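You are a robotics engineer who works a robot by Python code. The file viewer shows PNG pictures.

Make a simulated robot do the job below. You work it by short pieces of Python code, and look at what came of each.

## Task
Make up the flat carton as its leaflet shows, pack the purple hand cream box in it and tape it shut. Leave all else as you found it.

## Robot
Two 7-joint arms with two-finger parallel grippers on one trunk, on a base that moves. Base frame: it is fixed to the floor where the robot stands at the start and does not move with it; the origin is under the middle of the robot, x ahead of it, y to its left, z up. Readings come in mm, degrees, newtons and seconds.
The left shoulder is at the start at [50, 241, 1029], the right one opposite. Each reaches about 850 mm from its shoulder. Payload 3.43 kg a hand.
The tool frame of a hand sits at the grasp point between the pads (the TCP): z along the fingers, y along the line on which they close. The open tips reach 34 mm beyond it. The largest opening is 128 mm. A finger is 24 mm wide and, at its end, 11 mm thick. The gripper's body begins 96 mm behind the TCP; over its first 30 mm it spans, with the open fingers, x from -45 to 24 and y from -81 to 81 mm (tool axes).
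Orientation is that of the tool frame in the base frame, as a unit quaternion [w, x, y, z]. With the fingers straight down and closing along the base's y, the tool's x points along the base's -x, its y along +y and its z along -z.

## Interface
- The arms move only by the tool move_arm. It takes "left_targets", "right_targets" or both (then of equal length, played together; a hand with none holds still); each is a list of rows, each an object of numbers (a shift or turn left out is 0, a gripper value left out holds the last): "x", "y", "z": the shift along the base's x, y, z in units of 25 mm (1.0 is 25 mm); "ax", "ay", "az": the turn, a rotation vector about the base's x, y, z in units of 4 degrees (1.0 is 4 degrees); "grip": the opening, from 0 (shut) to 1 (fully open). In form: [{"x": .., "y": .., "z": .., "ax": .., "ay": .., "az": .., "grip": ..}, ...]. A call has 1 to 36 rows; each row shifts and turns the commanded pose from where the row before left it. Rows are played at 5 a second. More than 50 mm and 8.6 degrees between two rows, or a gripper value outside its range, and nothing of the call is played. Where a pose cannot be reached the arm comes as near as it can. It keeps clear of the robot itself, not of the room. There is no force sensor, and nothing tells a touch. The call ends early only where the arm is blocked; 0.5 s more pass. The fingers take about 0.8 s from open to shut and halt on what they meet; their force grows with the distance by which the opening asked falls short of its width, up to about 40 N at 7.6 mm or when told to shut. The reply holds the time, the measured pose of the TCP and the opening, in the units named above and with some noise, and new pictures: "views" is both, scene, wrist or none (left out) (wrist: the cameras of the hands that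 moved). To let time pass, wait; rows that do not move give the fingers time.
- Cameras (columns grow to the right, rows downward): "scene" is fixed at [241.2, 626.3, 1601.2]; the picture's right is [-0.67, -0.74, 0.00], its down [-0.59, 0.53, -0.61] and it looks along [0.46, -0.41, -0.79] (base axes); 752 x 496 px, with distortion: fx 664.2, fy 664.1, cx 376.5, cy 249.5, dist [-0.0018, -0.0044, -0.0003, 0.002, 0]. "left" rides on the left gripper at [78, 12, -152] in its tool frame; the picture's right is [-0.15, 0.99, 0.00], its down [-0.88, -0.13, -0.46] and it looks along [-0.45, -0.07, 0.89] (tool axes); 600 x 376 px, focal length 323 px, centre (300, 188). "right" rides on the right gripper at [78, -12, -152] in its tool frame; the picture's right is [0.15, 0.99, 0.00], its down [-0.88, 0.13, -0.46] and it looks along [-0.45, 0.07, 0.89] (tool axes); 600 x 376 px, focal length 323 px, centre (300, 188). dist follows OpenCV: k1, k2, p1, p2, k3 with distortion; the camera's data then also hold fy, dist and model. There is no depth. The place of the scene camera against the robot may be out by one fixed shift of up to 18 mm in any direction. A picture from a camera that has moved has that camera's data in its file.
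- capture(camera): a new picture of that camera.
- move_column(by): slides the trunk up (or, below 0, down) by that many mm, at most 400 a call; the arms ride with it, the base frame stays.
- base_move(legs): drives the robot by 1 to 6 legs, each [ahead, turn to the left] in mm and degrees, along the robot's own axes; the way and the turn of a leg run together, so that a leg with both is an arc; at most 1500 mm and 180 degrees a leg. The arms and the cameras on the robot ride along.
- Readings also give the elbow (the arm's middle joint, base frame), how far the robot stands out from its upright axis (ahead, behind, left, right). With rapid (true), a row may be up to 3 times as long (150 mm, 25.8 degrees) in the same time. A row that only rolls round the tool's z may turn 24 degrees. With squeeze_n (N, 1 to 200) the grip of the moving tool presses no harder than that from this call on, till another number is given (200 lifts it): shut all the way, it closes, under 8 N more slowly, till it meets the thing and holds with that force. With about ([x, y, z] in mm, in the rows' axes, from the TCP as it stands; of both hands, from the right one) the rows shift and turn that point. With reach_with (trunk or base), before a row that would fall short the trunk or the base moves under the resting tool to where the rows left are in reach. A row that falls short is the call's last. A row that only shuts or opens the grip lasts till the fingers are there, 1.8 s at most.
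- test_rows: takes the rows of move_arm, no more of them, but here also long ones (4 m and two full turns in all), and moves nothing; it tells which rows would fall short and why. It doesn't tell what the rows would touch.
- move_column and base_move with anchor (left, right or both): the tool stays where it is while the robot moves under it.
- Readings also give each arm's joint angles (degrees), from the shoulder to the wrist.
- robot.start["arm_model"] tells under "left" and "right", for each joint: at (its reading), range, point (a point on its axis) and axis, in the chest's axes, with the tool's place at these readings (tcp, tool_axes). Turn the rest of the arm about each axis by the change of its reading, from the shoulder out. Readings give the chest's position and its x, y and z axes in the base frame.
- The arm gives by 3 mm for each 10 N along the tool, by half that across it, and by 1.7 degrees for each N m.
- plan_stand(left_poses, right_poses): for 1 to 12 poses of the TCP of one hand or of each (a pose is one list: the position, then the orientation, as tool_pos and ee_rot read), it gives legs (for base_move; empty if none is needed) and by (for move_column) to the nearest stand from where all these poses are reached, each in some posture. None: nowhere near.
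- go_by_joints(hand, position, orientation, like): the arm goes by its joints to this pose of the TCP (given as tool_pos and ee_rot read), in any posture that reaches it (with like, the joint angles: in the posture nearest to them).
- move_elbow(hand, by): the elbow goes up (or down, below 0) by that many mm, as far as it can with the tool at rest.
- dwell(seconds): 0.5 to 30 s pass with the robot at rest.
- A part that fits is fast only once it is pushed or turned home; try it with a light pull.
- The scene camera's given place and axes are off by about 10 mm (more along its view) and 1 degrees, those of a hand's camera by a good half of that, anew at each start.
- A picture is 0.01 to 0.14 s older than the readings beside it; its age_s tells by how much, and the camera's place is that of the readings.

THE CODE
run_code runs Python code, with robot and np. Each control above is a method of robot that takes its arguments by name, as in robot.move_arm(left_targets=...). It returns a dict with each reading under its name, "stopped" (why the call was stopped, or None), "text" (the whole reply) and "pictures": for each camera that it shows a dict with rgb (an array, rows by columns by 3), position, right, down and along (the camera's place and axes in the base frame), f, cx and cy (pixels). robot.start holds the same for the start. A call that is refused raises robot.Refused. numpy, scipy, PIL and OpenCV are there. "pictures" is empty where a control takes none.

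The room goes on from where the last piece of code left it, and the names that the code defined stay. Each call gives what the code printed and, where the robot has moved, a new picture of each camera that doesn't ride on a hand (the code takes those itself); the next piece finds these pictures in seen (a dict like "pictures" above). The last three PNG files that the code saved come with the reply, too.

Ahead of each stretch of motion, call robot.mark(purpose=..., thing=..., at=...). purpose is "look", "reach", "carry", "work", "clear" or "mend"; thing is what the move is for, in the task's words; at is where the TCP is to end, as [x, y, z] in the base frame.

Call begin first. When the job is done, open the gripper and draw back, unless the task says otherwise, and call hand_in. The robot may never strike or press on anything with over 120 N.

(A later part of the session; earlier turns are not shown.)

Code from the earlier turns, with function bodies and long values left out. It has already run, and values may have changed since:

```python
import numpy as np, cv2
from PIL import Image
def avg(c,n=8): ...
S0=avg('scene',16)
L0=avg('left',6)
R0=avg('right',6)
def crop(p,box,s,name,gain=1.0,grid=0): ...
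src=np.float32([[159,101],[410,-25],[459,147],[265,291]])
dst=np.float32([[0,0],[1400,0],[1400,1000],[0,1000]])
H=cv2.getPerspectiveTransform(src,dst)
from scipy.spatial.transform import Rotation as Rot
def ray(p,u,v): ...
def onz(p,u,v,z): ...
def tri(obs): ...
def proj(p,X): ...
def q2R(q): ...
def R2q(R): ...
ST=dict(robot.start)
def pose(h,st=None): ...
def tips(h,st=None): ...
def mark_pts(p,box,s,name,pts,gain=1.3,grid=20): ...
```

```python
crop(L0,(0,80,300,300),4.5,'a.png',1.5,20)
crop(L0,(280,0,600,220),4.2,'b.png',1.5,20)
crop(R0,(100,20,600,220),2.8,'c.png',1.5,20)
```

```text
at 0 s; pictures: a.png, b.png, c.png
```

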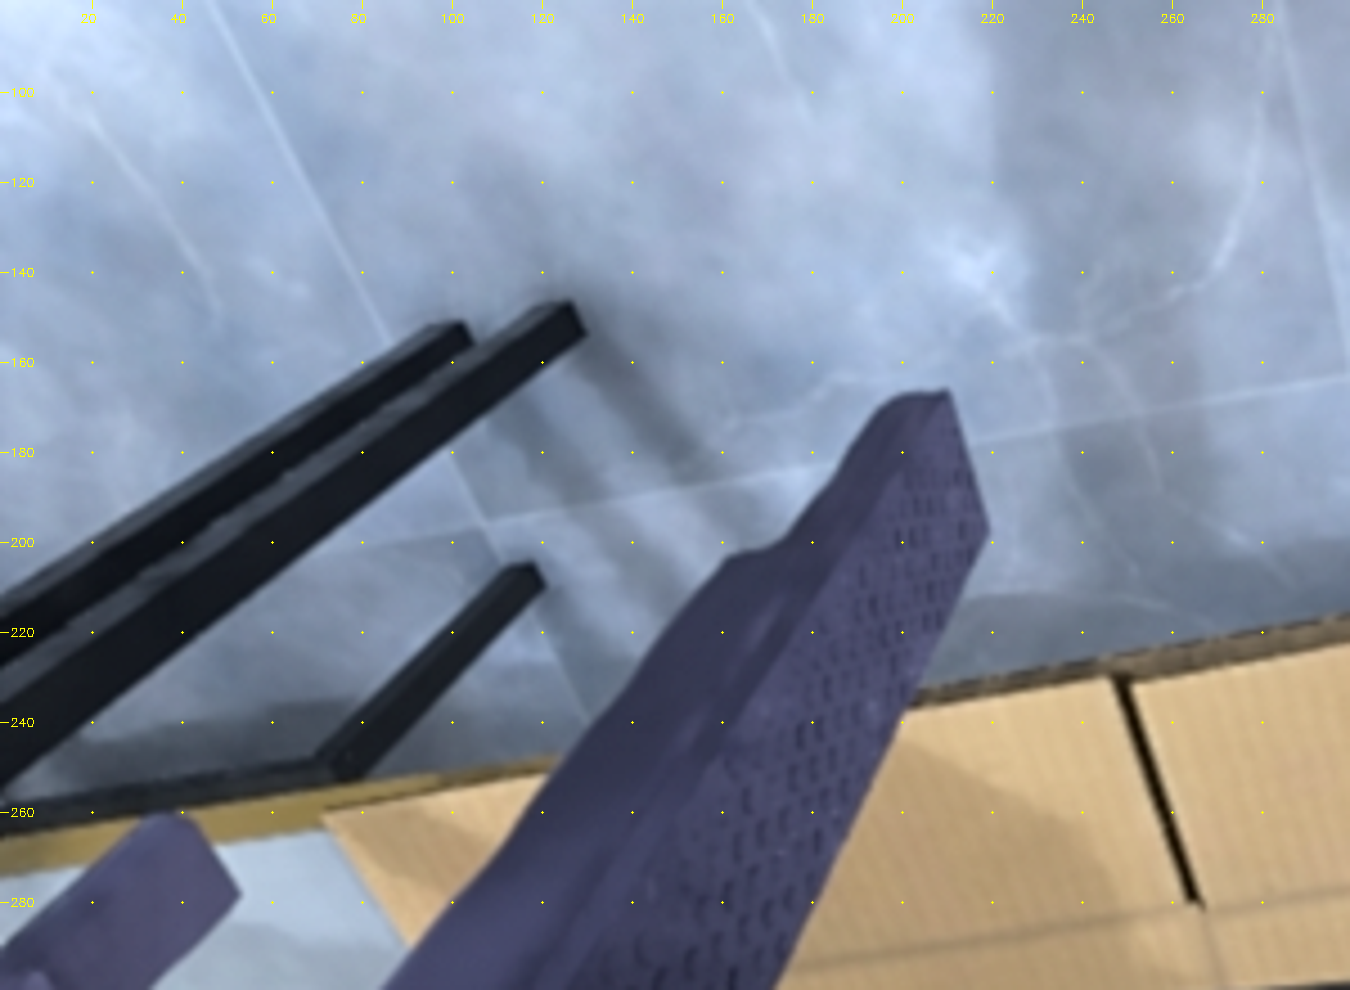

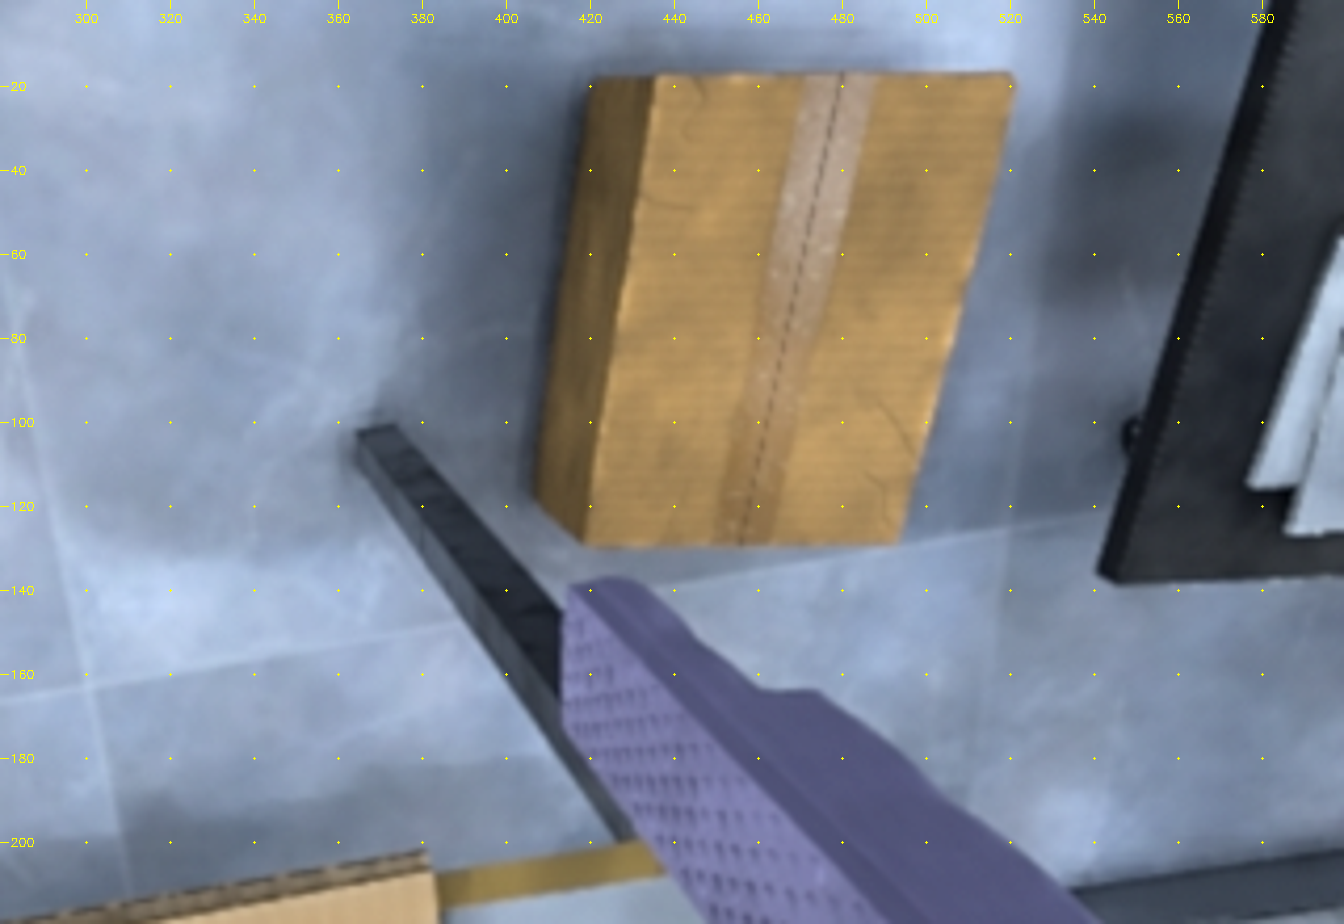

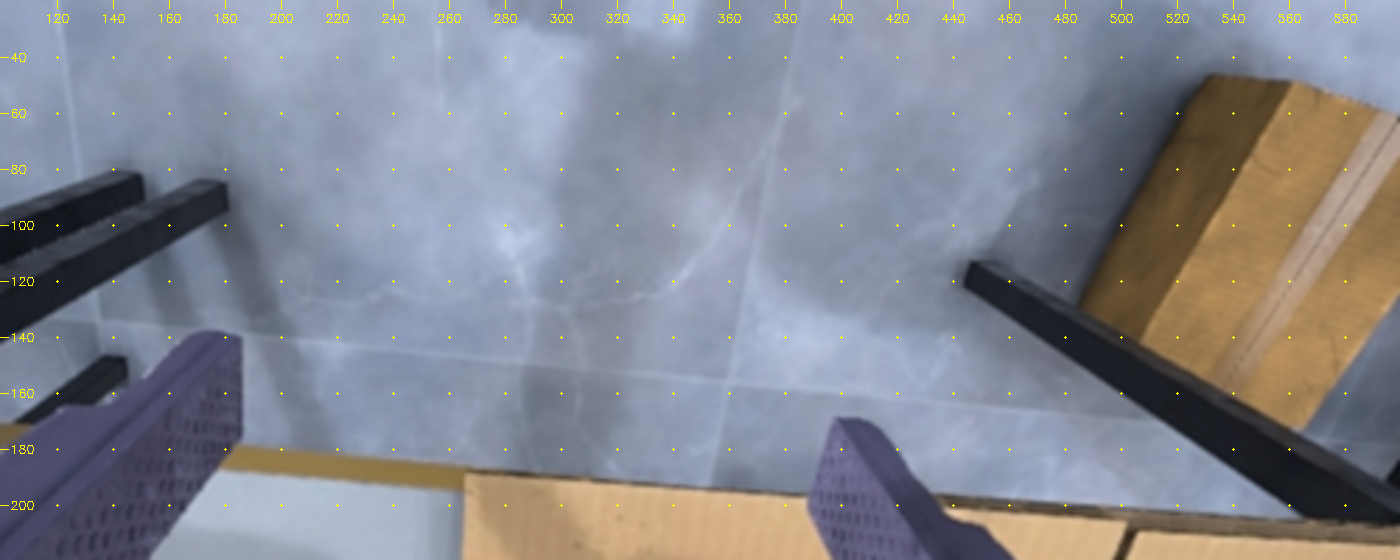

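```python
from scipy.optimize import least_squares
NOM={}
for h,p in (('left',L0),('right',R0)):
    t,R=pose(h); NOM[h]=None
def orth(M):
    U,_,Vt=np.linalg.svd(M); return U@Vt
# nominal mounts (tool frame), columns right,down,along
NOM['left']=(np.array([78,12,-152.]),orth(np.array([[-0.1472,0.9891,0],[-0.8804,-0.131,-0.4558],[-0.4509,-0.0671,0.890]]).T))
NOM['right']=(np.array([78,-12,-152.]),orth(np.array([[0.1472,0.9891,0],[-0.8804,0.131,-0.4558],[-0.4509,0.0671,0.890]]).T))
NOM['scene']=(np.array(S0['position']),orth(np.c_[S0['right'],S0['down'],S0['along']]))
CAL={k:np.zeros(6) for k in NOM}
VIEWS={}; OBS=[]; ZFIX={}
def camera(cam,st,cal=None):
    cal=(cal or CAL)[cam]; t,R=NOM[cam]; t=t+cal[:3]; R=R@Rot.from_rotvec(np.radians(cal[3:])).as_matrix()
    if cam=='scene':
        d=dict(f=664.2,fy=664.1,cx=376.5,cy=249.5,dist=np.array([-0.0018,-0.0044,-0.0003,0.002,0]))
    else:
        p,Rt=pose(cam,st); t=p+Rt@t; R=Rt@R; d=dict(f=323.4,cx=300.,cy=188.)
    d.update(position=t,right=R[:,0],down=R[:,1],along=R[:,2]); return d
def addview(n,cam,rgb,st):
    VIEWS[n]=dict(cam=cam,rgb=rgb,st={k:v for k,v in st.items() if k not in('pictures','text','arm_model')})
def V(n):
    v=VIEWS[n]; d=camera(v['cam'],v['st']); d['rgb']=v['rgb']; return d
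addview('S0','scene',S0['rgb'],ST); addview('L0','left',L0['rgb'],ST); addview('R0','right',R0['rgb'],ST)
def ob(pt,**kw):
    for n,uv in kw.items(): OBS.append((n,pt,np.array(uv[:2],float),uv[2] if len(uv)>2 else 0.7))
# tips: ('tip',hand,sx,sy)
ob(('tip','left',1,-1),L0=(210,166)); ob(('tip','left',-1,-1),L0=(219.3,198)); ob(('tip','left',1,1),L0=(414.3,138.8)); ob(('tip','left',-1,1),L0=(413.3,171))
ob(('tip','right',1,-1),R0=(185.8,139.8),); ob(('tip','right',-1,-1),R0=(186,175),S0=(703.5,221,2)); ob(('tip','right',1,1),R0=(398.3,168.8)); ob(('tip','right',-1,1),R0=(388,200))
ob(('tip','right',1,-1),S0=(719.5,230.5,1.5))
ob('tile1',L0=(107.5,195.7),R0=(134,135.3)); ob('tile2',L0=(301,162.8),R0=(360,155.5))
ob('leg1a',L0=(126,146.3),R0=(180,84.5)); ob('leg1b',L0=(129.8,153.8),R0=(181,94.5),S0=(582,342,3))
ob('leg2a',L0=(102,150.5),R0=(149.5,81)); ob('leg3a',L0=(117.7,204.3),R0=(144.3,146.3)); ob('leg4a',L0=(364.5,102),R0=(446,112.7))
ob('fbox1',L0=(420,18,1),R0=(531,46,1)); ob('fbox2',L0=(436,17,1),R0=(561,48.5,1)); ob('fbox3',L0=(494,129,1),R0=(564,173,1.5))
for k in('tile1','tile2','leg1a','leg1b','leg2a','leg3a','leg4a','fbox1'): ZFIX[k]=(0,1.5)
ob('A',S0=(413,474.5),L0=(382,206.8)); ob('B',S0=(615,263.5),L0=(71.3,260.7),R0=(265.6,189.1))
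ob('sn',S0=(505,377.3),L0=(248.5,230.5),R0=(504,208)); ob('sni',S0=(452,335.3),L0=(265,280.7)); ob('fr1',S0=(565.5,229),R0=(259.5,256.8)); ob('fl1',S0=(357,428.5,1),L0=(391,260))
PTS={}; FW=[11.,34.]
def BA(verbose=True):
    names=sorted({o[1] for o in OBS if isinstance(o[1],str)})
    for n in names:
        if n not in PTS:
            o=[(V(a),*uv) for a,b,uv,s in OBS if b==n]
            PTS[n]=tri(o)[0] if len(o)>1 else onz(*o[0],ZFIX[n][0])
    cams=['scene','left','right']
    x0=np.r_[np.concatenate([CAL[c] for c in cams]),FW,np.concatenate([PTS[n] for n in names])]
    def f(x,det=False):
        cal={c:x[6*i:6*i+6] for i,c in enumerate(cams)}; w,zt=x[18:20]; pts={n:x[20+3*i:23+3*i] for i,n in enumerate(names)}
        C={n:camera(VIEWS[n]['cam'],VIEWS[n]['st'],cal) for n in {o[0] for o in OBS}}
        r=[]
        for n,pt,uv,s in OBS:
            if isinstance(pt,str): X=pts[pt]
            else:
                st=VIEWS[n]['st']; p,R=pose(pt[1],st); X=p+R@[pt[2]*w,pt[3]*st[pt[1]+'_finger_gap']/2,zt]
            e=proj(C[n],X)[0]-uv; r+=list(e/s)
            if det and np.abs(e).max()>1.5: print('  res',n,pt,e)
        r+=list(cal['scene']/[14,14,14,1,1,1])+list(cal['left']/[5,5,5,.6,.6,.6])+list(cal['right']/[5,5,5,.6,.6,.6])+[(w-11.5)/1,(zt-34)/1]
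        for n,(z,s) in ZFIX.items():
            if n in pts: r.append((pts[n][2]-z)/s)
        return np.array(r)
    s=least_squares(f,x0,loss='soft_l1',f_scale=2); x=s.x
    for i,c in enumerate(cams): CAL[c]=x[6*i:6*i+6]
    FW[:]=x[18:20]
    for i,n in enumerate(names): PTS[n]=x[20+3*i:23+3*i]
    sd=np.sqrt(np.diag(np.linalg.inv(s.jac.T@s.jac)))
    if verbose:
        f(x,True); print('cost',s.cost,FW)
        for i,c in enumerate(cams): print(c,np.round(CAL[c],2),sd[6*i:6*i+6])
        for i,n in enumerate(names): print(n,PTS[n],sd[20+3*i:23+3*i])
BA()
```

```text
cost 11.799207931693033 [np.float64(11.269185675423117), np.float64(33.887421062542984)]
scene [  8.4 -15.9 -19.2  -0.7  -0.7   0.6] [6.2 5.4 6.9 0.4 0.4 0.3]
left [ 6.3 -6.7 -3.  -0.2 -0.1 -0.1] [1.2 0.8 1.3 0.3 0.2 0.1]
right [ 2.4  5.8  4.4  0.3 -0.2  0.3] [1.2 0.9 1.2 0.4 0.2 0.1]
A [425.7 411.1 788. ] [2.6 1.3 4.2]
B [449.5 -20.5 789.3] [1.3 0.9 2. ]
fbox1 [249.4 709.8   0.2] [6.2 4.8 1.5]
fbox2 [248.5 709.6 131.3] [ 5.4  6.1 11.2]
fbox3 [598.5 907.5 131.1] [ 8.6 10.5 16. ]
fl1 [515.2 421.7 785.9] [3.4 1.5 4.3]
fr1 [538.9 -19.3 789.5] [1.8 1.1 2.6]
leg1a [ 519.2 -367.4    0. ] [6.  4.7 1.5]
leg1b [ 550.5 -365.1    0.1] [6.  4.7 1.5]
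leg2a [ 522.  -464.3   -0. ] [6.  5.  1.5]
leg3a [ 752.  -498.3    0.1] [6.9 5.5 1.5]
leg4a [485.3 522.1  -0. ] [6.2 4.3 1.5]
sn [435.4 235.9 790.7] [1.2 1.1 1.6]
sni [527.2 239.4 786.8] [2.8 1.6 4. ]
tile1 [ 713.  -528.2   -0.2] [6.8 5.6 1.5]
tile2 [678.9 268.8  -0. ] [6.8 4.3 1.5]
at 0 s; pictures: none, as the robot has not moved
```

```python
S=V('S0'); Lc=V('L0'); Rc=V('R0')
for n,(u,v) in dict(A=(413,474.5),B=(615,263.5),C=(466,166),D=(263,335),sn=(504,377.5),sni=(452,335.5),sfi=(399,293),sf=(356,258),fl1=(358,428),fl2=(304,379),fr1=(565.5,229),fr2=(512,193)).items(): print(n,onz(S,u,v,788))
print('table edge: S,L,R')
for z in (772,778,784):
    print(z,onz(S,398,467,z),onz(S,610,257,z),onz(S,672,199,z),'|',onz(Lc,390,215.3,z),onz(Lc,430,209.3,z),onz(Lc,60,264.8,z),'|',onz(Rc,190,188.5,z),onz(Rc,260,194.5,z),onz(Rc,2,171,z))
ZT=778
for n,(u,v) in dict(tabFL=(39,260),tabL=(230,494),tabback=(190,165),tabback2=(455,3),tabR1=(497,0),tabR2=(660,85),leafL=(265,290),leafR=(459,147),leafback=(189,218),cream1=(139,310),cream2=(200,274),gunplate=(561,91),rollbase=(530,89.5)).items(): print(n,onz(S,u,v,ZT))
for z in (815,825):
  print(z,[onz(S,u,v,z) for u,v in [(130,293),(194,259),(147,196),(86,227)]])
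for z in (830,835):
  print(z,'roll',[onz(S,u,v,z) for u,v in [(532.5,50),(502.5,50),(563,51),(498.5,14),(501,22),(569,60),(633,85)]])
# top-down orthophoto
def ortho(p,z,xr,yr,s,name,gain=1.3):
    xs=np.arange(xr[1],xr[0],-1/s); ys=np.arange(yr[1],yr[0],-1/s)
    Y,X=np.meshgrid(ys,xs); W=np.c_[X.ravel(),Y.ravel(),np.full(X.size,z)]
    c=W-p['position']; c=np.c_[c@p['right'],c@p['down'],c@p['along']]; x=c[:,0]/c[:,2]; y=c[:,1]/c[:,2]
    if 'dist' in p:
        k1,k2,p1,p2,k3=p['dist']; r2=x*x+y*y; k=1+k1*r2+k2*r2*r2; x,y=x*k+2*p1*x*y+p2*(r2+2*x*x),y*k+p1*(r2+2*y*y)+2*p2*x*y
    u=(x*p['f']+p['cx']).reshape(X.shape).astype(np.float32); v=(y*p['f']+p['cy']).reshape(X.shape).astype(np.float32)
    u[c[:,2].reshape(X.shape)<0]=-10
    a=np.clip(cv2.remap(p['rgb'],u,v,cv2.INTER_CUBIC)*gain,0,255).astype(np.uint8)
    g=100 if s<2 else 50 if s<3.5 else 20
    for x in range(-(-xr[0]//g)*g,xr[1],g):
        cv2.putText(a,str(x),(2,int((xr[1]-x)*s)+4),0,.45,(255,255,0),1)
        for y in range(-(-yr[0]//g)*g,yr[1],g): cv2.drawMarker(a,(int((yr[1]-y)*s),int((xr[1]-x)*s)),(255,255,0),0,7)
    for y in range(-(-yr[0]//g)*g,yr[1],g): cv2.putText(a,str(y),(int((yr[1]-y)*s)-14,14),0,.45,(255,255,0),1)
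    Image.fromarray(a).save(name)
ortho(S,778,(350,1100),(-500,700),1.15,'a.png')
```

```text
A [425.8 411.  788. ]
B [449.8 -21.7 788. ]
C [734.1  -6.7 788. ]
D [701.7 430.7 788. ]
sn [437.2 235.6 788. ]
sni [526.5 240.4 788. ]
sfi [625.8 246.2 788. ]
sf [714.4 250.7 788. ]
fl1 [513.6 421.6 788. ]
fl2 [611.7 430.  788. ]
fr1 [539.4 -20.4 788. ]
fr2 [643.2 -16.7 788. ]
table edge: S,L,R
772 [448.3 414.2 772. ] [466.1 -38.9 772. ] [ 468.9 -206.9  772. ] | [450.5 424.7 772. ] [448.7 477.6 772. ] [467.  -58.4 772. ] | [ 469.3 -104.3  772. ] [466.  -26.9 772. ] [ 476.3 -304.4  772. ]
778 [446.8 415.7 778. ] [464.5 -34.1 778. ] [ 467.3 -200.8  778. ] | [446.5 423.3 778. ] [444.8 475.4 778. ] [462.7 -51.9 778. ] | [ 466.  -102.5  778. ] [462.7 -26.5 778. ] [ 472.8 -298.8  778. ]
784 [445.3 417.1 784. ] [462.9 -29.3 784. ] [ 465.7 -194.8  784. ] | [442.5 421.9 784. ] [440.8 473.1 784. ] [458.4 -45.5 784. ] | [ 462.6 -100.7  784. ] [459.4 -26.2 784. ] [ 469.4 -293.2  784. ]
tabFL [1044.6  604.1  778. ]
tabL [557.8 586.4 778. ]
tabback [1059.1  325.2  778. ]
tabback2 [1083.6 -343.7  778. ]
tabR1 [1030.4 -415.7  778. ]
tabR2 [ 640.1 -426.8  778. ]
leafL [766.4 381.9 778. ]
leafR [779.4 -38.5 778. ]
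leafback [959.8 389.8 778. ]
cream1 [861.3 536.  778. ]
cream2 [855.3 436.5 778. ]
gunplate [ 753.4 -281.1  778. ]
rollbase [ 794.9 -243.   778. ]
815 [array([866.4, 534.7, 815. ]), array([855.9, 436.4, 815. ]), array([1010.3,  424.3,  815. ]), array([1018.1,  524.4,  815. ])]
825 [array([858.4, 535.6, 825. ]), array([848. , 438.7, 825. ]), array([1000.4,  426.7,  825. ]), array([1008.1,  525.5,  825. ])]
830 roll [array([ 828.4, -276.3,  830. ]), array([ 865.7, -236.7,  830. ]), array([ 788.7, -314.1,  830. ]), array([ 946.2, -316. ,  830. ]), array([ 925.5, -299.8,  830. ]), array([ 764.8, -301.2,  830. ]), array([ 646.4, -326. ,  830. ])]
835 roll [array([ 824.5, -270.4,  835. ]), array([ 861.6, -231.1,  835. ]), array([ 785.1, -308. ,  835. ]), array([ 941.6, -309.8,  835. ]), array([ 921. , -293.8,  835. ]), array([ 761.4, -295.1,  835. ]), array([ 643.8, -319.8,  835. ])]
at 0 s; pictures: a.png
```

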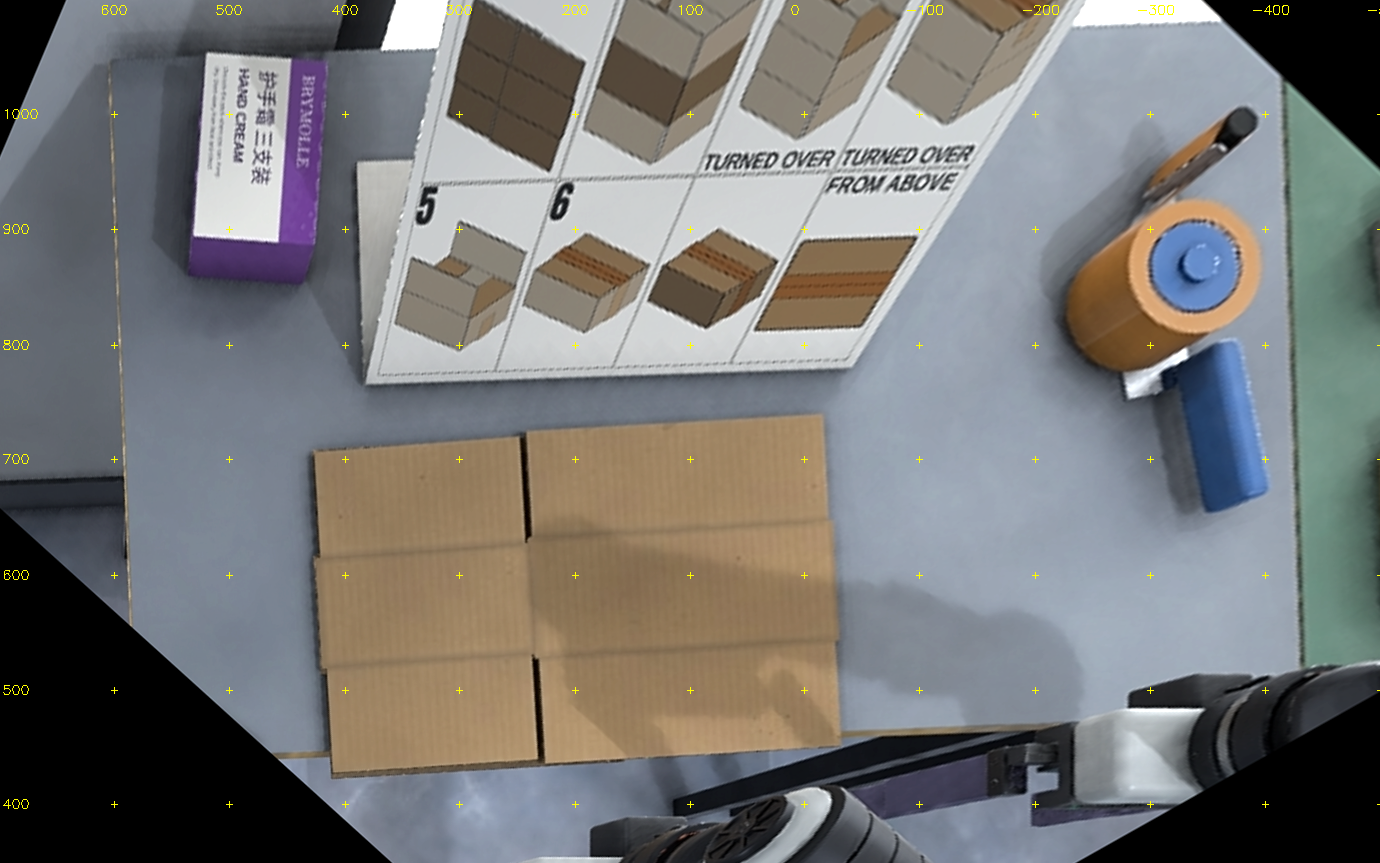

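```python
AM=robot.start['arm_model']
def rv(v): return Rot.from_rotvec(np.radians(v)).as_matrix()
def Rx(a): return rv([a,0,0])
def Ry(a): return rv([0,a,0])
def Rz(a): return rv([0,0,a])
def _rod(a,t):
    K=np.array([[0,-a[2],a[1]],[a[2],0,-a[0]],[-a[1],a[0],0]]); return np.eye(3)+np.sin(t)*K+(1-np.cos(t))*K@K
ARM={h:dict(q0=np.array(AM[h]['at']),rg=np.array(AM[h]['range']),P=np.array(AM[h]['point']),A=np.array(AM[h]['axis'])/np.linalg.norm(AM[h]['axis'],axis=1)[:,None],t=np.array(AM[h]['tcp']),R=orth(np.array(AM[h]['tool_axes']).T)) for h in('left','right')}
def fk(h,q):
    m=ARM[h]; R=np.eye(3); t=np.zeros(3); Ps=[];As=[]
    for i in range(7):
        Ps.append(R@m['P'][i]+t); As.append(R@m['A'][i])
        Ri=_rod(m['A'][i],np.radians(q[i]-m['q0'][i])); t=t+R@(m['P'][i]-Ri@m['P'][i]); R=R@Ri
    return R@m['t']+t,R@m['R'],np.array(Ps),np.array(As)
def ik(h,p,R,q0,chest=(0,0,1029,0),it=60,margin=3):
    Rc=Rz(chest[3]); p=Rc.T@(np.array(p,float)-chest[:3]); R=Rc.T@R
    rg=ARM[h]['rg']; q=np.array(q0,float); mid=rg.mean(1); half=(rg[:,1]-rg[:,0])/2
    for k in range(it):
        t,Rt,Ps,As=fk(h,q)
        e=np.r_[(p-t)/300,Rot.from_matrix(R@Rt.T).as_rotvec()]
        J=np.r_[np.cross(As,t-Ps).T/300,As.T]
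        x=(q-mid)/half; W=1/(1+8*x**8)
        Jp=(W[:,None]*J.T)@np.linalg.inv((J*W)@J.T+1e-4*np.eye(6))
        dq=Jp@e
        if k<it-8: dq+=(np.eye(7)-Jp@J)@(-0.12*x**5)
        elif np.linalg.norm(e)<1e-4: break
        dq*=min(1,0.35/max(1e-9,np.abs(dq).max()))
        q=np.clip(q+np.degrees(dq),rg[:,0]+margin,rg[:,1]-margin)
    t,Rt,Ps,As=fk(h,q)
    err=np.linalg.norm(p-t)+5*np.degrees(Rot.from_matrix(R@Rt.T).magnitude())
    return q,err,Ps@Rc.T+chest[:3]
def frame(z,x=None,y=None):
    z=np.array(z,float); z/=np.linalg.norm(z)
    if x is not None:
        x=np.array(x,float); x-=z*(x@z); x/=np.linalg.norm(x); y=np.cross(z,x)
    else:
        y=np.array(y,float); y-=z*(y@z); y/=np.linalg.norm(y); x=np.cross(y,z)
    return np.c_[x,y,z]
for h in('left','right'):
    t,R,Ps,As=fk(h,ARM[h]['q0']); print(h,np.linalg.norm(Ps[3]-Ps[1]),np.linalg.norm(Ps[5]-Ps[3]),np.linalg.norm(t-Ps[5]))
    t,R,Ps,As=fk(h,np.zeros(7)); print(t,R,Ps,As,sep='\n')
crop(R0,(400,180,600,230),6.8,'a.png',1.5,20)
crop(L0,(200,190,400,250),6.8,'b.png',1.5,20)
crop(S0,(475,0,535,65),18,'c.png',1.5,10)
```

```text
left 310.70350818746795 300.6102626325322 236.00002118643974
[  50.1  241.  -846. ]
[[-1.  0.  0.]
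 [ 0.  1.  0.]
 [-0.  0. -1.]]
[[  50.   176.7    0. ]
 [  50.   241.1    0. ]
 [  50.   241.1  -93. ]
 [  70.   241.1 -310.1]
 [  50.   241.1 -406.1]
 [  50.1  241.1 -610. ]
 [  50.1  241.1 -665. ]]
[[ 0. -1.  0.]
 [ 1.  0.  0.]
 [-0. -0.  1.]
 [-0. -1. -0.]
 [-0. -0.  1.]
 [-0. -1. -0.]
 [-0. -0.  1.]]
right 310.5908079773128 300.6942300743398 236.0
[  49.9 -241.1 -846. ]
[[-1. -0.  0.]
 [-0.  1.  0.]
 [-0.  0. -1.]]
[[  50.  -176.8    0. ]
 [  50.  -241.2    0. ]
 [  50.  -241.1  -93. ]
 [  70.  -241.1 -309.9]
 [  49.9 -241.1 -406. ]
 [  49.9 -241.1 -610. ]
 [  49.9 -241.1 -665. ]]
[[ 0. -1.  0.]
 [-1.  0. -0.]
 [-0.  0. -1.]
 [-0. -1. -0.]
 [ 0.  0. -1.]
 [ 0. -1. -0.]
 [ 0.  0. -1.]]
at 0 s; pictures: a.png, b.png, c.png
```

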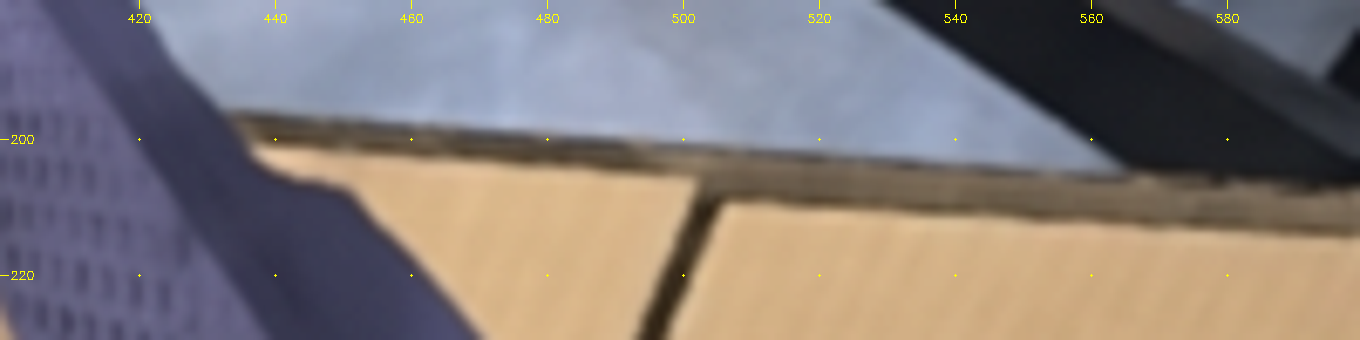

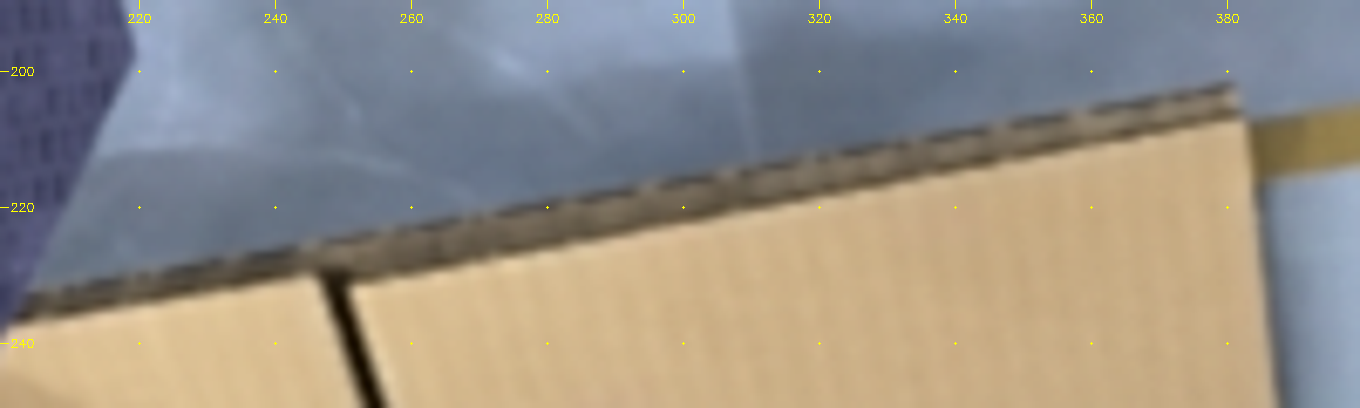

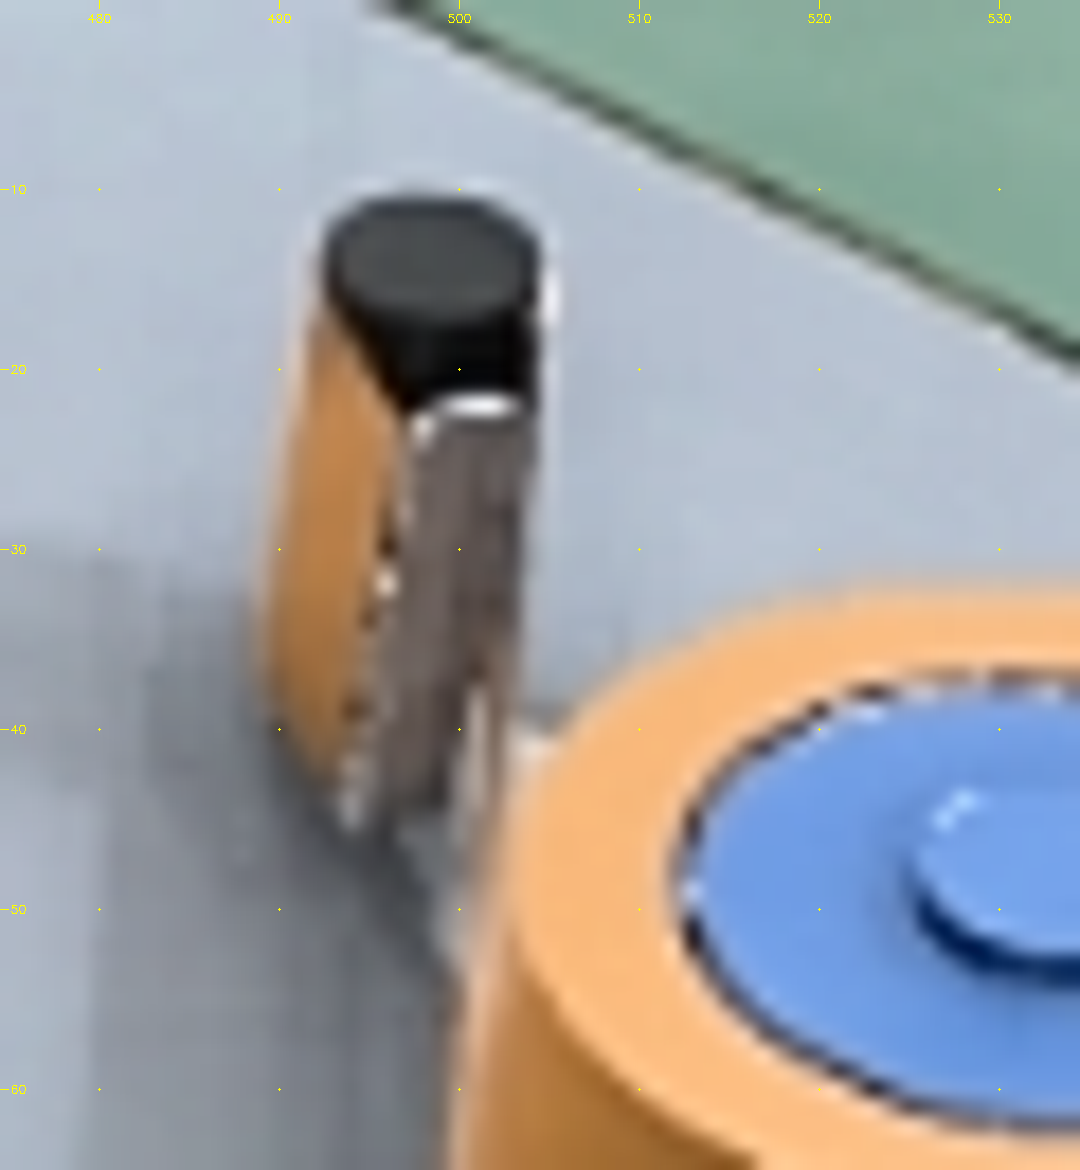

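```python
from scipy.interpolate import PchipInterpolator
from scipy.spatial.transform import Slerp
def toolpose_from_cam(h,n=20):
    ps=[];Rs=[];im=[]
    for i in range(n):
        p=robot.capture(camera=h)['pictures'][h]; Rc=orth(np.c_[p['right'],p['down'],p['along']]); Rt=Rc@NOM[h][1].T
        ps.append(p['position']-Rt@NOM[h][0]); Rs.append(Rt); im.append(p['rgb'].astype(float))
    return np.mean(ps,0),orth(np.mean(Rs,0)),np.clip(np.mean(im,0),0,255).astype(np.uint8),np.std(ps,0)
for h in('left','right'):
    p,R,im,sd=toolpose_from_cam(h); print(h,np.round(p,2),sd,np.round(R2q(R),4)*1000)
CMD={h:[np.array(ST[h+'_tool_pos']),frame([0,0,-1],x=[-1,0,0]),1.0] for h in('left','right')}
def keypath(keys,start):
    # keys: (p,R,grip) with None = keep; returns a function of s in [0,len(keys)]
    K=[start]
    for k in keys: K.append([K[-1][i] if k[i] is None else k[i] for i in range(3)])
    return K
def sample(Ks,v=25,w=5.5,ease=True,n=None,gv=0.25):
    hs=list(Ks); m=len(Ks[hs[0]])
    d=[]
    for i in range(m-1):
        d.append(max([max(np.linalg.norm(np.array(K[i+1][0])-K[i][0])/v,np.degrees(Rot.from_matrix(K[i+1][1]@K[i][1].T).magnitude())/w,abs(K[i+1][2]-K[i][2])/gv) for K in Ks.values()]+[0.05]))
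    s=np.r_[0,np.cumsum(d)]; T=s[-1]
    N=n or int(np.ceil(T+(2 if ease and T>2 else 0)))
    N=max(N,1)
    if ease and N>3:
        vel=np.ones(N); vel[[0,-1]]=0.35; vel[[1,-2]]=0.72
    else: vel=np.ones(N)
    ss=np.cumsum(vel)/vel.sum()*T; ss[-1]=T
    out={}
    for h,K in Ks.items():
        P_=PchipInterpolator(s,np.array([k[0] for k in K],float))(ss)
        Rr=Slerp(s,Rot.from_matrix(np.array([k[1] for k in K])))(ss).as_matrix()
        G=np.interp(ss,s,[k[2] for k in K])
        out[h]=[[P_[i],Rr[i],float(G[i])] for i in range(N)]
    return out
def torows(seq,start):
    rows=[];a=start
    for b in seq:
        d=(np.array(b[0])-a[0])/25; r=np.degrees(Rot.from_matrix(b[1]@a[1].T).as_rotvec())/4
        rows.append(dict(x=float(d[0]),y=float(d[1]),z=float(d[2]),ax=float(r[0]),ay=float(r[1]),az=float(r[2]),grip=float(np.clip(b[2],0,1)))); a=b
    return rows
def plan(left=None,right=None,**kw):
    Ks={h:keypath(k,CMD[h]) for h,k in(('left',left),('right',right)) if k}
    return sample(Ks,**kw)
def test(seqs):
    kw={}
    for h,s in seqs.items():
        idx=np.unique(np.round(np.linspace(0,len(s)-1,min(36,len(s)))).astype(int)); kw[h+'_targets']=torows([s[i] for i in idx],CMD[h])
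    r=robot.test_rows(**kw); print('TEST',len(s),'rows:',r['text']); return r
def upd(r):
    for k,v in r.items():
        if k not in('pictures','text'): ST[k]=v
def report(hs=('left','right')):
    for h in hs:
        p,R=pose(h); print(h,'pos',p,'err',p-CMD[h][0],'rot err',np.degrees(Rot.from_matrix(R@CMD[h][1].T).as_rotvec()),'gap',ST[h+'_finger_gap'],'q',ST[h+'_joint angles'],'elb',ST[h+'_elbow'])
    print('t',ST['time'],'chest',ST['chest position'],'base',ST['robot x, y, heading'])
def play(seqs,quiet=False,**kw):
    N=len(next(iter(seqs.values()))); nc=-(-N//36); step=-(-N//nc)
    for i in range(0,N,step):
        a={h+'_targets':torows(s[i:i+step],CMD[h]) for h,s in seqs.items()}
        r=robot.move_arm(**a,**kw); upd(r)
        for h,s in seqs.items(): CMD[h]=[np.array(s[i:i+step][-1][0],float),s[i:i+step][-1][1],s[i:i+step][-1][2]]
        if r['stopped']:
            print('STOPPED',r['stopped']); print(r['text']); report(list(seqs))
            for h in seqs: CMD[h][0],CMD[h][1]=pose(h)
            raise RuntimeError('stopped')
    if not quiet: report(list(seqs))
    return r
def snap(tag,cams='SLR',n=6):
    st=dict(ST); ims={}
    for c,h in(('L','left'),('R','right')):
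        p,R,im,sd=toolpose_from_cam(h,n); st[h+'_tool_pos']=list(p); st[h+'_ee_rot']=R2q(R); ims[c]=(h,im)
    if 'S' in cams: ims['S']=('scene',avg('scene',n)['rgb'])
    for c in cams: addview(c+tag,ims[c][0],ims[c][1],st)
def show(n,name=None,s=None,box=None,gain=1.3,pts=None,grid=20):
    p=V(n); H,W=p['rgb'].shape[:2]; box=box or (0,0,W,H); s=s or min(1400/(box[2]-box[0]),1100/(box[3]-box[1]))
    name=name or n+'.png'
    if pts is None: crop(p,box,s,name,gain,grid if s>2.5 else 50)
    else: mark_pts(p,box,s,name,np.array(pts,float),gain,grid if s>2.5 else 50)
print(robot.capture(camera='left').keys())
# first pinch
nC=np.array([0.9985,0.055,0]); eC=np.array([-0.055,0.9985,0]); Z=np.array([0,0,1.])
def RH(pitch,n=nC):  # right hand, camera on the right
    e=np.cross(Z,n); return frame(n*np.cos(np.radians(pitch))-Z*np.sin(np.radians(pitch)),x=-e)
def LH(pitch,n=nC):
    e=np.cross(Z,n); return frame(n*np.cos(np.radians(pitch))-Z*np.sin(np.radians(pitch)),x=e)
edge=PTS['B']+eC*50; edge[2]=783
for pit in (0,10):
    R=RH(pit); pre=edge-R[:,2]*(34+30)
    print(ik('right',edge+R[:,2]*(11-34),R,ST['right_joint angles'])[:2])
    test(plan(right=[(pre+[0,-10,60],RH(pit+20),0.6),(pre,R,0.3),(edge+R[:,2]*(11-34),R,0.3)]))
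```

```text
left [286.1 333.8 987.8] [0. 0. 0.] [  -0.1    0.  1000.    -0.3]
right [372.3  -1.4 945.7] [0. 0. 0.] [   0.1    0.1 1000.    -0.3]
dict_keys(['stopped', 'text', 'taken', 'pictures'])
(array([  91.4,  -20. , -144. ,  110.7, -159.4,  112. , -116.3]), np.float64(72.88982438678832))
TEST 28 rows: right hand would fall short: row 19, 20, 21, 22, 23, 24, 25 (row 19: the arm would meet the robot's body; short by 8.0 mm and 5.0 degrees; another posture of the arm reaches the last pose; with reach_with the robot looks for a place from which the rows are in reach)
(array([  97.9,  -20. , -137.3,  116.4, -153.8,  111.8, -118.8]), np.float64(0.8586586253259527))
TEST 27 rows: right hand would fall short: row 21, 22, 23, 24 (row 21: the arm would meet the robot's body; short by 6.0 mm and 3.0 degrees; another posture of the arm reaches the last pose; with reach_with the robot looks for a place from which the rows are in reach)
at 0 s; pictures: scene
```

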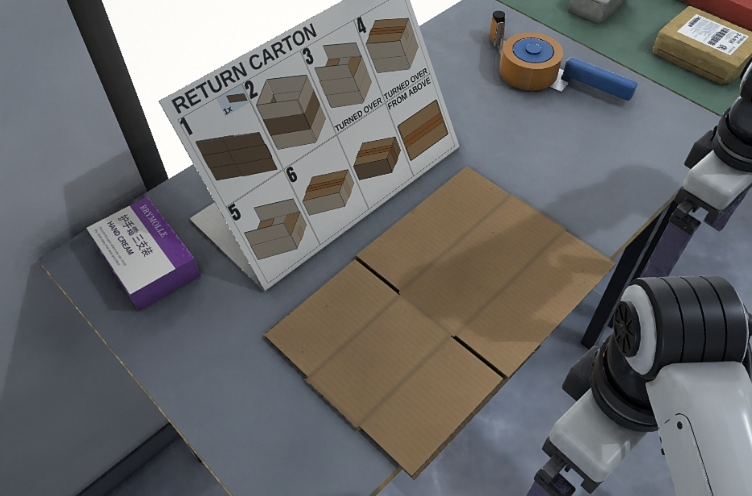

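```python
def ikall(h,p,R,chest=None,step=5):
    # closed form over the swivel; returns list of (swivel,q,elbow,margin)
    if chest is None: chest=(*ST['chest position'],ST['robot x, y, heading'][2])
    Rc=Rz(chest[3]); pl=Rc.T@(np.array(p,float)-chest[:3]); Rl=Rc.T@R
    sg=1 if h=='left' else -1
    Sh=np.array([50,241.1*sg,0]); Wp=pl-236*Rl[:,2]; d=Wp-Sh; D=np.linalg.norm(d)
    a=np.hypot(310,20); b=np.hypot(300,20)
    if D>a+b-0.5 or D<60: return []
    ang=np.pi-np.arccos((a*a+b*b-D*D)/(2*a*b)); q4=ang+np.arctan2(20,310)+np.arctan2(20,300)
    rg=ARM[h]['rg']; out=[]
    n=d/D; r0=np.array([0,0,-1.])-n*(-n[2]); r0/=max(1e-9,np.linalg.norm(r0)); r1=np.cross(n,r0)*(-sg)*-1
    R4=_rod(np.array([0,-1.,0]),q4); E0=np.array([20,0,-310.]); 
    for sgn4 in (1,):
        q4=ang+np.arctan2(20,310)*1+np.arctan2(20,300)*1
        R4=_rod(np.array([0,-1.,0]),q4); W0=E0+R4@np.array([-20,0,-300.])
        n0=W0/np.linalg.norm(W0); e0=E0-n0*(E0@n0); e0/=np.linalg.norm(e0)
        for sw in range(-180,180,step):
            e=r0*np.cos(np.radians(sw))+r1*np.sin(np.radians(sw))
            M=np.c_[n,e,np.cross(n,e)]@np.c_[n0,e0,np.cross(n0,e0)].T
            A=Rot.from_matrix(M).as_euler('YXZ')
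            T=(M@R4).T@Rl@np.diag([-1,1,-1]); B=Rot.from_matrix(T).as_euler('ZYZ')
            for A_ in (A,np.array([A[0]+np.pi,np.pi-A[1],A[2]+np.pi])):
                for B_ in (B,np.array([B[0]+np.pi,-B[1],B[2]+np.pi])):
                    q=np.degrees([-A_[0],sg*A_[1],sg*A_[2],q4,sg*B_[0],-B_[1],sg*B_[2]]); q=(q+180)%360-180
                    mg=np.minimum(q-rg[:,0],rg[:,1]-q).min()
                    if mg>0: out.append((sw,q,Rc@(Sh+M@E0)+chest[:3],mg))
    return out
def listik(h,p,R,chest=None,step=10):
    for sw,q,E,mg in ikall(h,p,R,chest,step): print(sw,np.round(q),np.round(E),round(mg))
o=ikall('right',*pose('right')); 
for sw,q,E,mg in o[::6]: print(sw,q,E,fk('right',q)[0])
for pit in (0,12):
    R=RH(pit); print('pitch',pit); listik('right',edge+R[:,2]*(11-34),R)
```

```text
-180 [ 162.7  -12.5 -145.1   98.4    0.1   60.3 -143.3] [ 155.2 -163.2 1310.9] [371.5  -0.2 -85.1]
85 [100.2  12.  -73.4  98.4 -76.8 106.6 -90.1] [ 351.8 -287.  1089.3] [371.5  -0.2 -85. ]
100 [111.5  14.  -85.9  98.4 -67.9  95.6 -93.7] [ 334.3 -297.  1142.5] [371.5  -0.2 -85. ]
115 [123.   13.5 -98.7  98.4 -58.3  85.4 -98.9] [ 308.8 -294.7 1193.2] [371.5  -0.2 -85. ]
130 [ 134.    10.6 -111.1   98.4  -47.5   76.2 -105.9] [ 277.  -280.4 1238.1] [371.5  -0.2 -85. ]
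145 [ 144.1    5.6 -122.5   98.4  -35.1   68.6 -115. ] [ 241.1 -254.9 1274. ] [371.5  -0.2 -85. ]
160 [ 152.9   -1.3 -132.9   98.4  -20.9   63.1 -126.1] [ 203.5 -220.1 1298.6] [371.5  -0.2 -85. ]
pitch 0
-40 [ -27.  -17.  -41.  110. -105.  -27.  -17.] [ -69. -139.  761.] 6
-40 [-27. -17. -41. 110.  75.  27. 163.] [ -69. -139.  761.] 6
-30 [-21. -11. -45. 110. -97. -35. -20.] [ -46. -169.  743.] 12
-30 [-21. -11. -45. 110.  83.  35. 160.] [ -46. -169.  743.] 12
-20 [-15.  -5. -50. 110. -90. -43. -20.] [ -18. -197.  729.] 18
-20 [-15.  -5. -50. 110.  90.  43. 160.] [ -18. -197.  729.] 12
-10 [ -9.  -1. -56. 110. -85. -52. -20.] [  14. -222.  721.] 22
-10 [ -9.  -1. -56. 110.  95.  52. 160.] [  14. -222.  721.] 12
0 [ -2.   4. -62. 110. -80. -60. -19.] [  49. -244.  718.] 27
0 [ -2.   4. -62. 110. 100.  60. 161.] [  49. -244.  718.] 11
10 [  5.   7. -68. 110. -76. -68. -17.] [  87. -261.  721.] 30
10 [  5.   7. -68. 110. 104.  68. 163.] [  87. -261.  721.] 9
20 [ 13.  10. -75. 110. -71. -76. -14.] [ 126. -274.  729.] 33
20 [ 13.  10. -75. 110. 109.  76. 166.] [ 126. -274.  729.] 6
30 [ 21.  11. -83. 110. -66. -84. -11.] [ 164. -282.  743.] 31
30 [ 21.  11. -83. 110. 114.  84. 169.] [ 164. -282.  743.] 3
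40 [ 29.  12. -90. 110. -60. -91.  -7.] [ 202. -284.  761.] 24
50 [ 38.  11. -98. 110. -55. -98.  -3.] [ 237. -282.  784.] 17
60 [  46.    9. -105.  110.  -48. -105.    2.] [ 268. -273.  810.] 10
70 [  53.    7. -112.  110.  -40. -111.    9.] [ 295. -260.  838.] 4
70 [  53.    7. -112.  110.  140.  111. -171.] [ 295. -260.  838.] 1
pitch 12
-40 [-27. -21. -43. 117. -73. -36. -52.] [ -66. -120.  768.] 2
-40 [-27. -21. -43. 117. 107.  36. 128.] [ -66. -120.  768.] 2
-30 [-21. -15. -47. 117. -71. -44. -48.] [ -41. -149.  747.] 8
-30 [-21. -15. -47. 117. 109.  44. 132.] [ -41. -149.  747.] 8
-20 [-14.  -9. -51. 117. -69. -52. -44.] [ -12. -177.  732.] 14
-20 [-14.  -9. -51. 117. 111.  52. 136.] [ -12. -177.  732.] 14
-10 [ -7.  -4. -56. 117. -66. -60. -40.] [  22. -203.  722.] 19
-10 [ -7.  -4. -56. 117. 114.  60. 140.] [  22. -203.  722.] 19
0 [ -0.   0. -61. 117. -63. -68. -36.] [  59. -226.  719.] 23
0 [ -0.   0. -61. 117. 117.  68. 144.] [  59. -226.  719.] 23
10 [  7.   4. -67. 117. -59. -76. -31.] [  98. -245.  722.] 27
10 [  7.   4. -67. 117. 121.  76. 149.] [  98. -245.  722.] 23
20 [ 15.   7. -73. 117. -55. -83. -27.] [ 138. -261.  732.] 27
20 [ 15.   7. -73. 117. 125.  83. 153.] [ 138. -261.  732.] 19
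30 [ 23.   9. -79. 117. -51. -90. -21.] [ 177. -271.  747.] 25
30 [ 23.   9. -79. 117. 129.  90. 159.] [ 177. -271.  747.] 13
40 [ 32.  10. -86. 117. -45. -96. -15.] [ 215. -276.  768.] 19
40 [ 32.  10. -86. 117. 135.  96. 165.] [ 215. -276.  768.] 7
50 [  40.   10.  -93.  117.  -39. -102.   -9.] [ 250. -277.  794.] 13
50 [ 40.  10. -93. 117. 141. 102. 171.] [ 250. -277.  794.] 1
60 [  49.    9. -100.  117.  -32. -107.   -2.] [ 281. -272.  824.] 8
70 [  57.    7. -107.  117.  -25. -111.    6.] [ 308. -262.  857.] 4
80 [  65.    4. -113.  117.  -16. -114.   15.] [ 329. -247.  892.] 1
80 [  65.    4. -113.  117.  164.  114. -165.] [ 329. -247.  892.] 0
120 [  93.  -14. -133.  117.   20. -113.   53.] [ 348. -152. 1033.] 2
120 [  93.  -14. -133.  117. -160.  113. -127.] [ 348. -152. 1033.] 2
130 [ 100.  -20. -136.  117.   28. -110.   61.] [ 336. -123. 1063.] 3
130 [ 100.  -20. -136.  117. -152.  110. -119.] [ 336. -123. 1063.] 3
at 0 s; pictures: none, as the robot has not moved
```

```python
def feas(h,seq,chest,step=6,maxdq=28,ret=False,q0=None):
    # best worst-case joint margin along a list of poses, with a continuous elbow
    prev=None; hist=[]
    for k,s in enumerate(seq):
        o=ikall(h,s[0],s[1],chest,step)
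        Rc=Rz(chest[3]); sg=1 if h=='left' else -1
        o=[x for x in o if (Rc.T@(x[2]-chest[:3]))[1]*sg>170 or (Rc.T@(x[2]-chest[:3]))[0]>190]
        if not o: return (-1,k)
        Q=np.array([x[1] for x in o]); mg=np.array([x[3] for x in o])
        if prev is None:
            sc=mg if q0 is None else np.where(np.abs(Q-q0).max(1)<maxdq,mg,-1); bk=None
        else:
            ok=np.abs(Q[:,None]-prev[0][None]).max(2)<maxdq; M=np.where(ok,prev[1][None],-1)
            bk=(M-1e-3*np.abs(Q[:,None]-prev[0][None]).sum(2)).argmax(1); sc=np.minimum(mg,M[np.arange(len(Q)),bk])
        if sc.max()<0: return (-2,k)
        prev=(Q,sc); hist.append((o,bk))
    if not ret: return (round(sc.max()),None)
    i=sc.argmax(); out=[]
    for o,bk in hist[::-1]:
        out.append(o[i]); i=bk[i] if bk is not None else 0
    return out[::-1]
def dense(keys,**kw): return [keys[0]]+sample({'a':[list(k) for k in keys]},ease=False,**kw)['a']
X_=np.array([1.,0,0]);Y_=np.array([0,1.,0])
Lk=[(np.array([395,350,783.]),LH(0),0),(np.array([412,350,783.]),LH(0),0),(np.array([450,270,900.]),LH(35),0),(np.array([505,181,1000.]),LH(70),0),(np.array([680,181,1074.]),LH(90,X_),0),(np.array([630,246,975.]),Rx(-45)@LH(90,X_),0),(np.array([520,190,975.]),Rx(-45)@LH(90,X_),0),(np.array([480,40,975.]),Rx(-45)@LH(90,X_),0)]
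Rk=[(np.array([500,-100,1040.]),Ry(-20)@Rx(20)@RH(90,X_),0),(np.array([522,-90,970.]),Ry(-20)@Rx(20)@RH(90,X_),0),(np.array([680,-90,1040.]),Rx(20)@RH(90,X_),0)]
for bx in (80,130,180):
    for col in (0,100,200):
        ch=np.array([bx,0,1029+col,0.]); print(bx,col,feas('left',dense(Lk,v=40,w=9),ch),feas('right',dense(Rk,v=40,w=9),ch))
print('wheels',onz(Lc,100,50,60),onz(Lc,200,35,60))
```

```text
80 0 (-1, 2) (-2, 7)
80 100 (-1, 3) (19, None)
80 200 (-1, 5) (15, None)
130 0 (-1, 2) (18, None)
130 100 (-1, 3) (9, None)
130 200 (-1, 4) (5, None)
180 0 (-1, 1) (9, None)
180 100 (-1, 3) (-1, 1)
180 200 (-1, 4) (-1, 0)
wheels [ 191.2 -287.3   60. ] [195.9  31.   60. ]
at 0 s; pictures: none, as the robot has not moved
```

```python
def dirp(p,n): return n*np.cos(np.radians(p))-Z*np.sin(np.radians(p))
def LHg(pitch,g,n=nC):
    e=np.cross(Z,n); d=dirp(pitch,n); g=np.radians(g); return frame(d*np.cos(g)-e*np.sin(g),x=e)
def RHg(pitch,g,n=nC):
    e=np.cross(Z,n); d=dirp(pitch,n); g=np.radians(g); return frame(d*np.cos(g)+e*np.sin(g),x=-e)
def nvec(a): return np.array([np.cos(np.radians(a)),np.sin(np.radians(a)),0])
def flatpose(hand,F,yaw,p,beta,s,depth,g):
    # F: point of the far (lower) edge under the top slot; s: along the carton (left +) from the top slot; depth of the tip centre past the flap's edge
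    n=nvec(yaw); e=np.cross(Z,n)
    hinge=np.array(F,float)+e*s-dirp(p,n)*190
    tip=hinge-dirp(p+beta,n)*(90-depth)
    R=(LHg if hand=='left' else RHg)(p+beta,g,n)
    return tip-R[:,2]*34,R
F0=np.array([714.4,250.7,783.])
for g in (15,30):
  for sL in (115,145):
    st=[(F0,3.1,0,0),(F0+[0,0,0],3.1,10,25),(F0+[-5,-30,0],3.1,25,30),(F0+[-10,-90,0],2,45,30),(F0+[-20,-150,0],1,70,15),(F0+[-30,-180,0],0,90,0)]
    Lk=[(*flatpose('left',*a,sL,14,g),0) for a in st]+[(np.array([630,246,975.]),Rx(-45)@LH(90,X_),0),(np.array([520,190,975.]),Rx(-45)@LH(90,X_),0),(np.array([480,40,975.]),Rx(-45)@LH(90,X_),0)]
    Rk=[(*flatpose('right',*st[3],-160,-30,20),0)]+[(*flatpose('right',*a,-160,55,20),0) for a in st[3:]]
    for bx in (50,90,130):
        print(g,sL,bx,[(col,feas('left',dense(Lk,v=30,w=6),np.array([bx,0,1029+col,0.]),step=4),feas('right',dense(Rk,v=30,w=6),np.array([bx,0,1029+col,0.]),step=4)) for col in (0,100,200)])
```

```text
15 115 50 [(0, (-1, 4), (-1, 9)), (100, (4, None), (25, None)), (200, (12, None), (35, None))]
15 115 90 [(0, (-1, 3), (21, None)), (100, (-1, 7), (31, None)), (200, (6, None), (32, None))]
15 115 130 [(0, (-1, 3), (24, None)), (100, (-1, 6), (27, None)), (200, (1, None), (23, None))]
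15 145 50 [(0, (-2, 18), (-1, 9)), (100, (-1, 20), (25, None)), (200, (16, None), (35, None))]
15 145 90 [(0, (-1, 5), (21, None)), (100, (4, None), (31, None)), (200, (10, None), (32, None))]
15 145 130 [(0, (-1, 4), (24, None)), (100, (-1, 8), (27, None)), (200, (5, None), (23, None))]
30 115 50 [(0, (-2, 18), (-1, 9)), (100, (18, None), (25, None)), (200, (24, None), (35, None))]
30 115 90 [(0, (8, None), (21, None)), (100, (12, None), (31, None)), (200, (19, None), (32, None))]
30 115 130 [(0, (5, None), (24, None)), (100, (8, None), (27, None)), (200, (13, None), (23, None))]
30 145 50 [(0, (-2, 18), (-1, 9)), (100, (-1, 20), (25, None)), (200, (29, None), (35, None))]
30 145 90 [(0, (9, None), (21, None)), (100, (17, None), (31, None)), (200, (23, None), (32, None))]
30 145 130 [(0, (10, None), (24, None)), (100, (13, None), (27, None)), (200, (18, None), (23, None))]
at 0 s; pictures: none, as the robot has not moved
```

```python
def resync():
    for h in('left','right'):
        p,R=pose(h); CMD[h][0]=p; CMD[h][1]=R
robot.mark(purpose='reach',thing='flat carton',at=[405,390,783])
r=robot.base_move(legs=[[90,0]]); upd(r); print(r['stopped'])
r=robot.move_column(by=170,anchor='both'); upd(r); print(r['text'])
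resync()
pP,RP=flatpose('left',F0,3.1,0,0,140,13,25); print(pP)
seqs=plan(left=[(pP+[-38,8,70],LHg(25,25),0.5),(pP+[-30,0,0],RP,0.3)]); test(seqs)
snap('1'); show('S1'); show('L1'); show('R1')
```

```text
None
time: 4.4
left_tool_pos: [375.6, 333.4, 984.8]
left_ee_rot: [0.0, 0.001, 1.0, 0.0]
left_finger_gap: 128.1
left_joint angles: [-2.8, 104.4, 2.5, 138.2, -80.5, 79.1, -132.0]
left_elbow: [165.0, 542.0, 1275.7]
right_tool_pos: [462.3, -2.9, 943.6]
right_ee_rot: [-0.001, 0.0, 1.0, 0.001]
right_finger_gap: 128.0
right_joint angles: [80.2, 14.5, -83.5, 105.2, -98.0, 96.4, -90.3]
right_elbow: [438.5, -298.9, 1150.1]
trunk travel left (down, up): [-370.0, 31.0]
robot x, y, heading: [90.5, -0.1, -0.1]
stands out: [420.0, 280.0, 612.0, 351.0]
chest position: [90.1, -0.5, 1198.4]
chest axes: [[1.0, -0.0024, 0.0], [0.0024, 1.0, 0.0], [0.0, 0.0, 1.0]]
[408.7 388.7 783. ]
TEST 28 rows: left hand would fall short: row 4, 5, 6, 7, 8, 9, 10, 11, 12, 13, 14, 15, 16, 17, 18, 19, 20, 21, 22, 23, 24, 25, 26, 27, 28 (row 4: joint 4 at its end (1 is at the shoulder); short by 4.0 mm and 4.0 degrees; another posture of the arm reaches the last pose; with reach_with the robot looks for a place from which the rows are in reach)
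at 4 s; pictures: scene, S1.png, L1.png, R1.png
```

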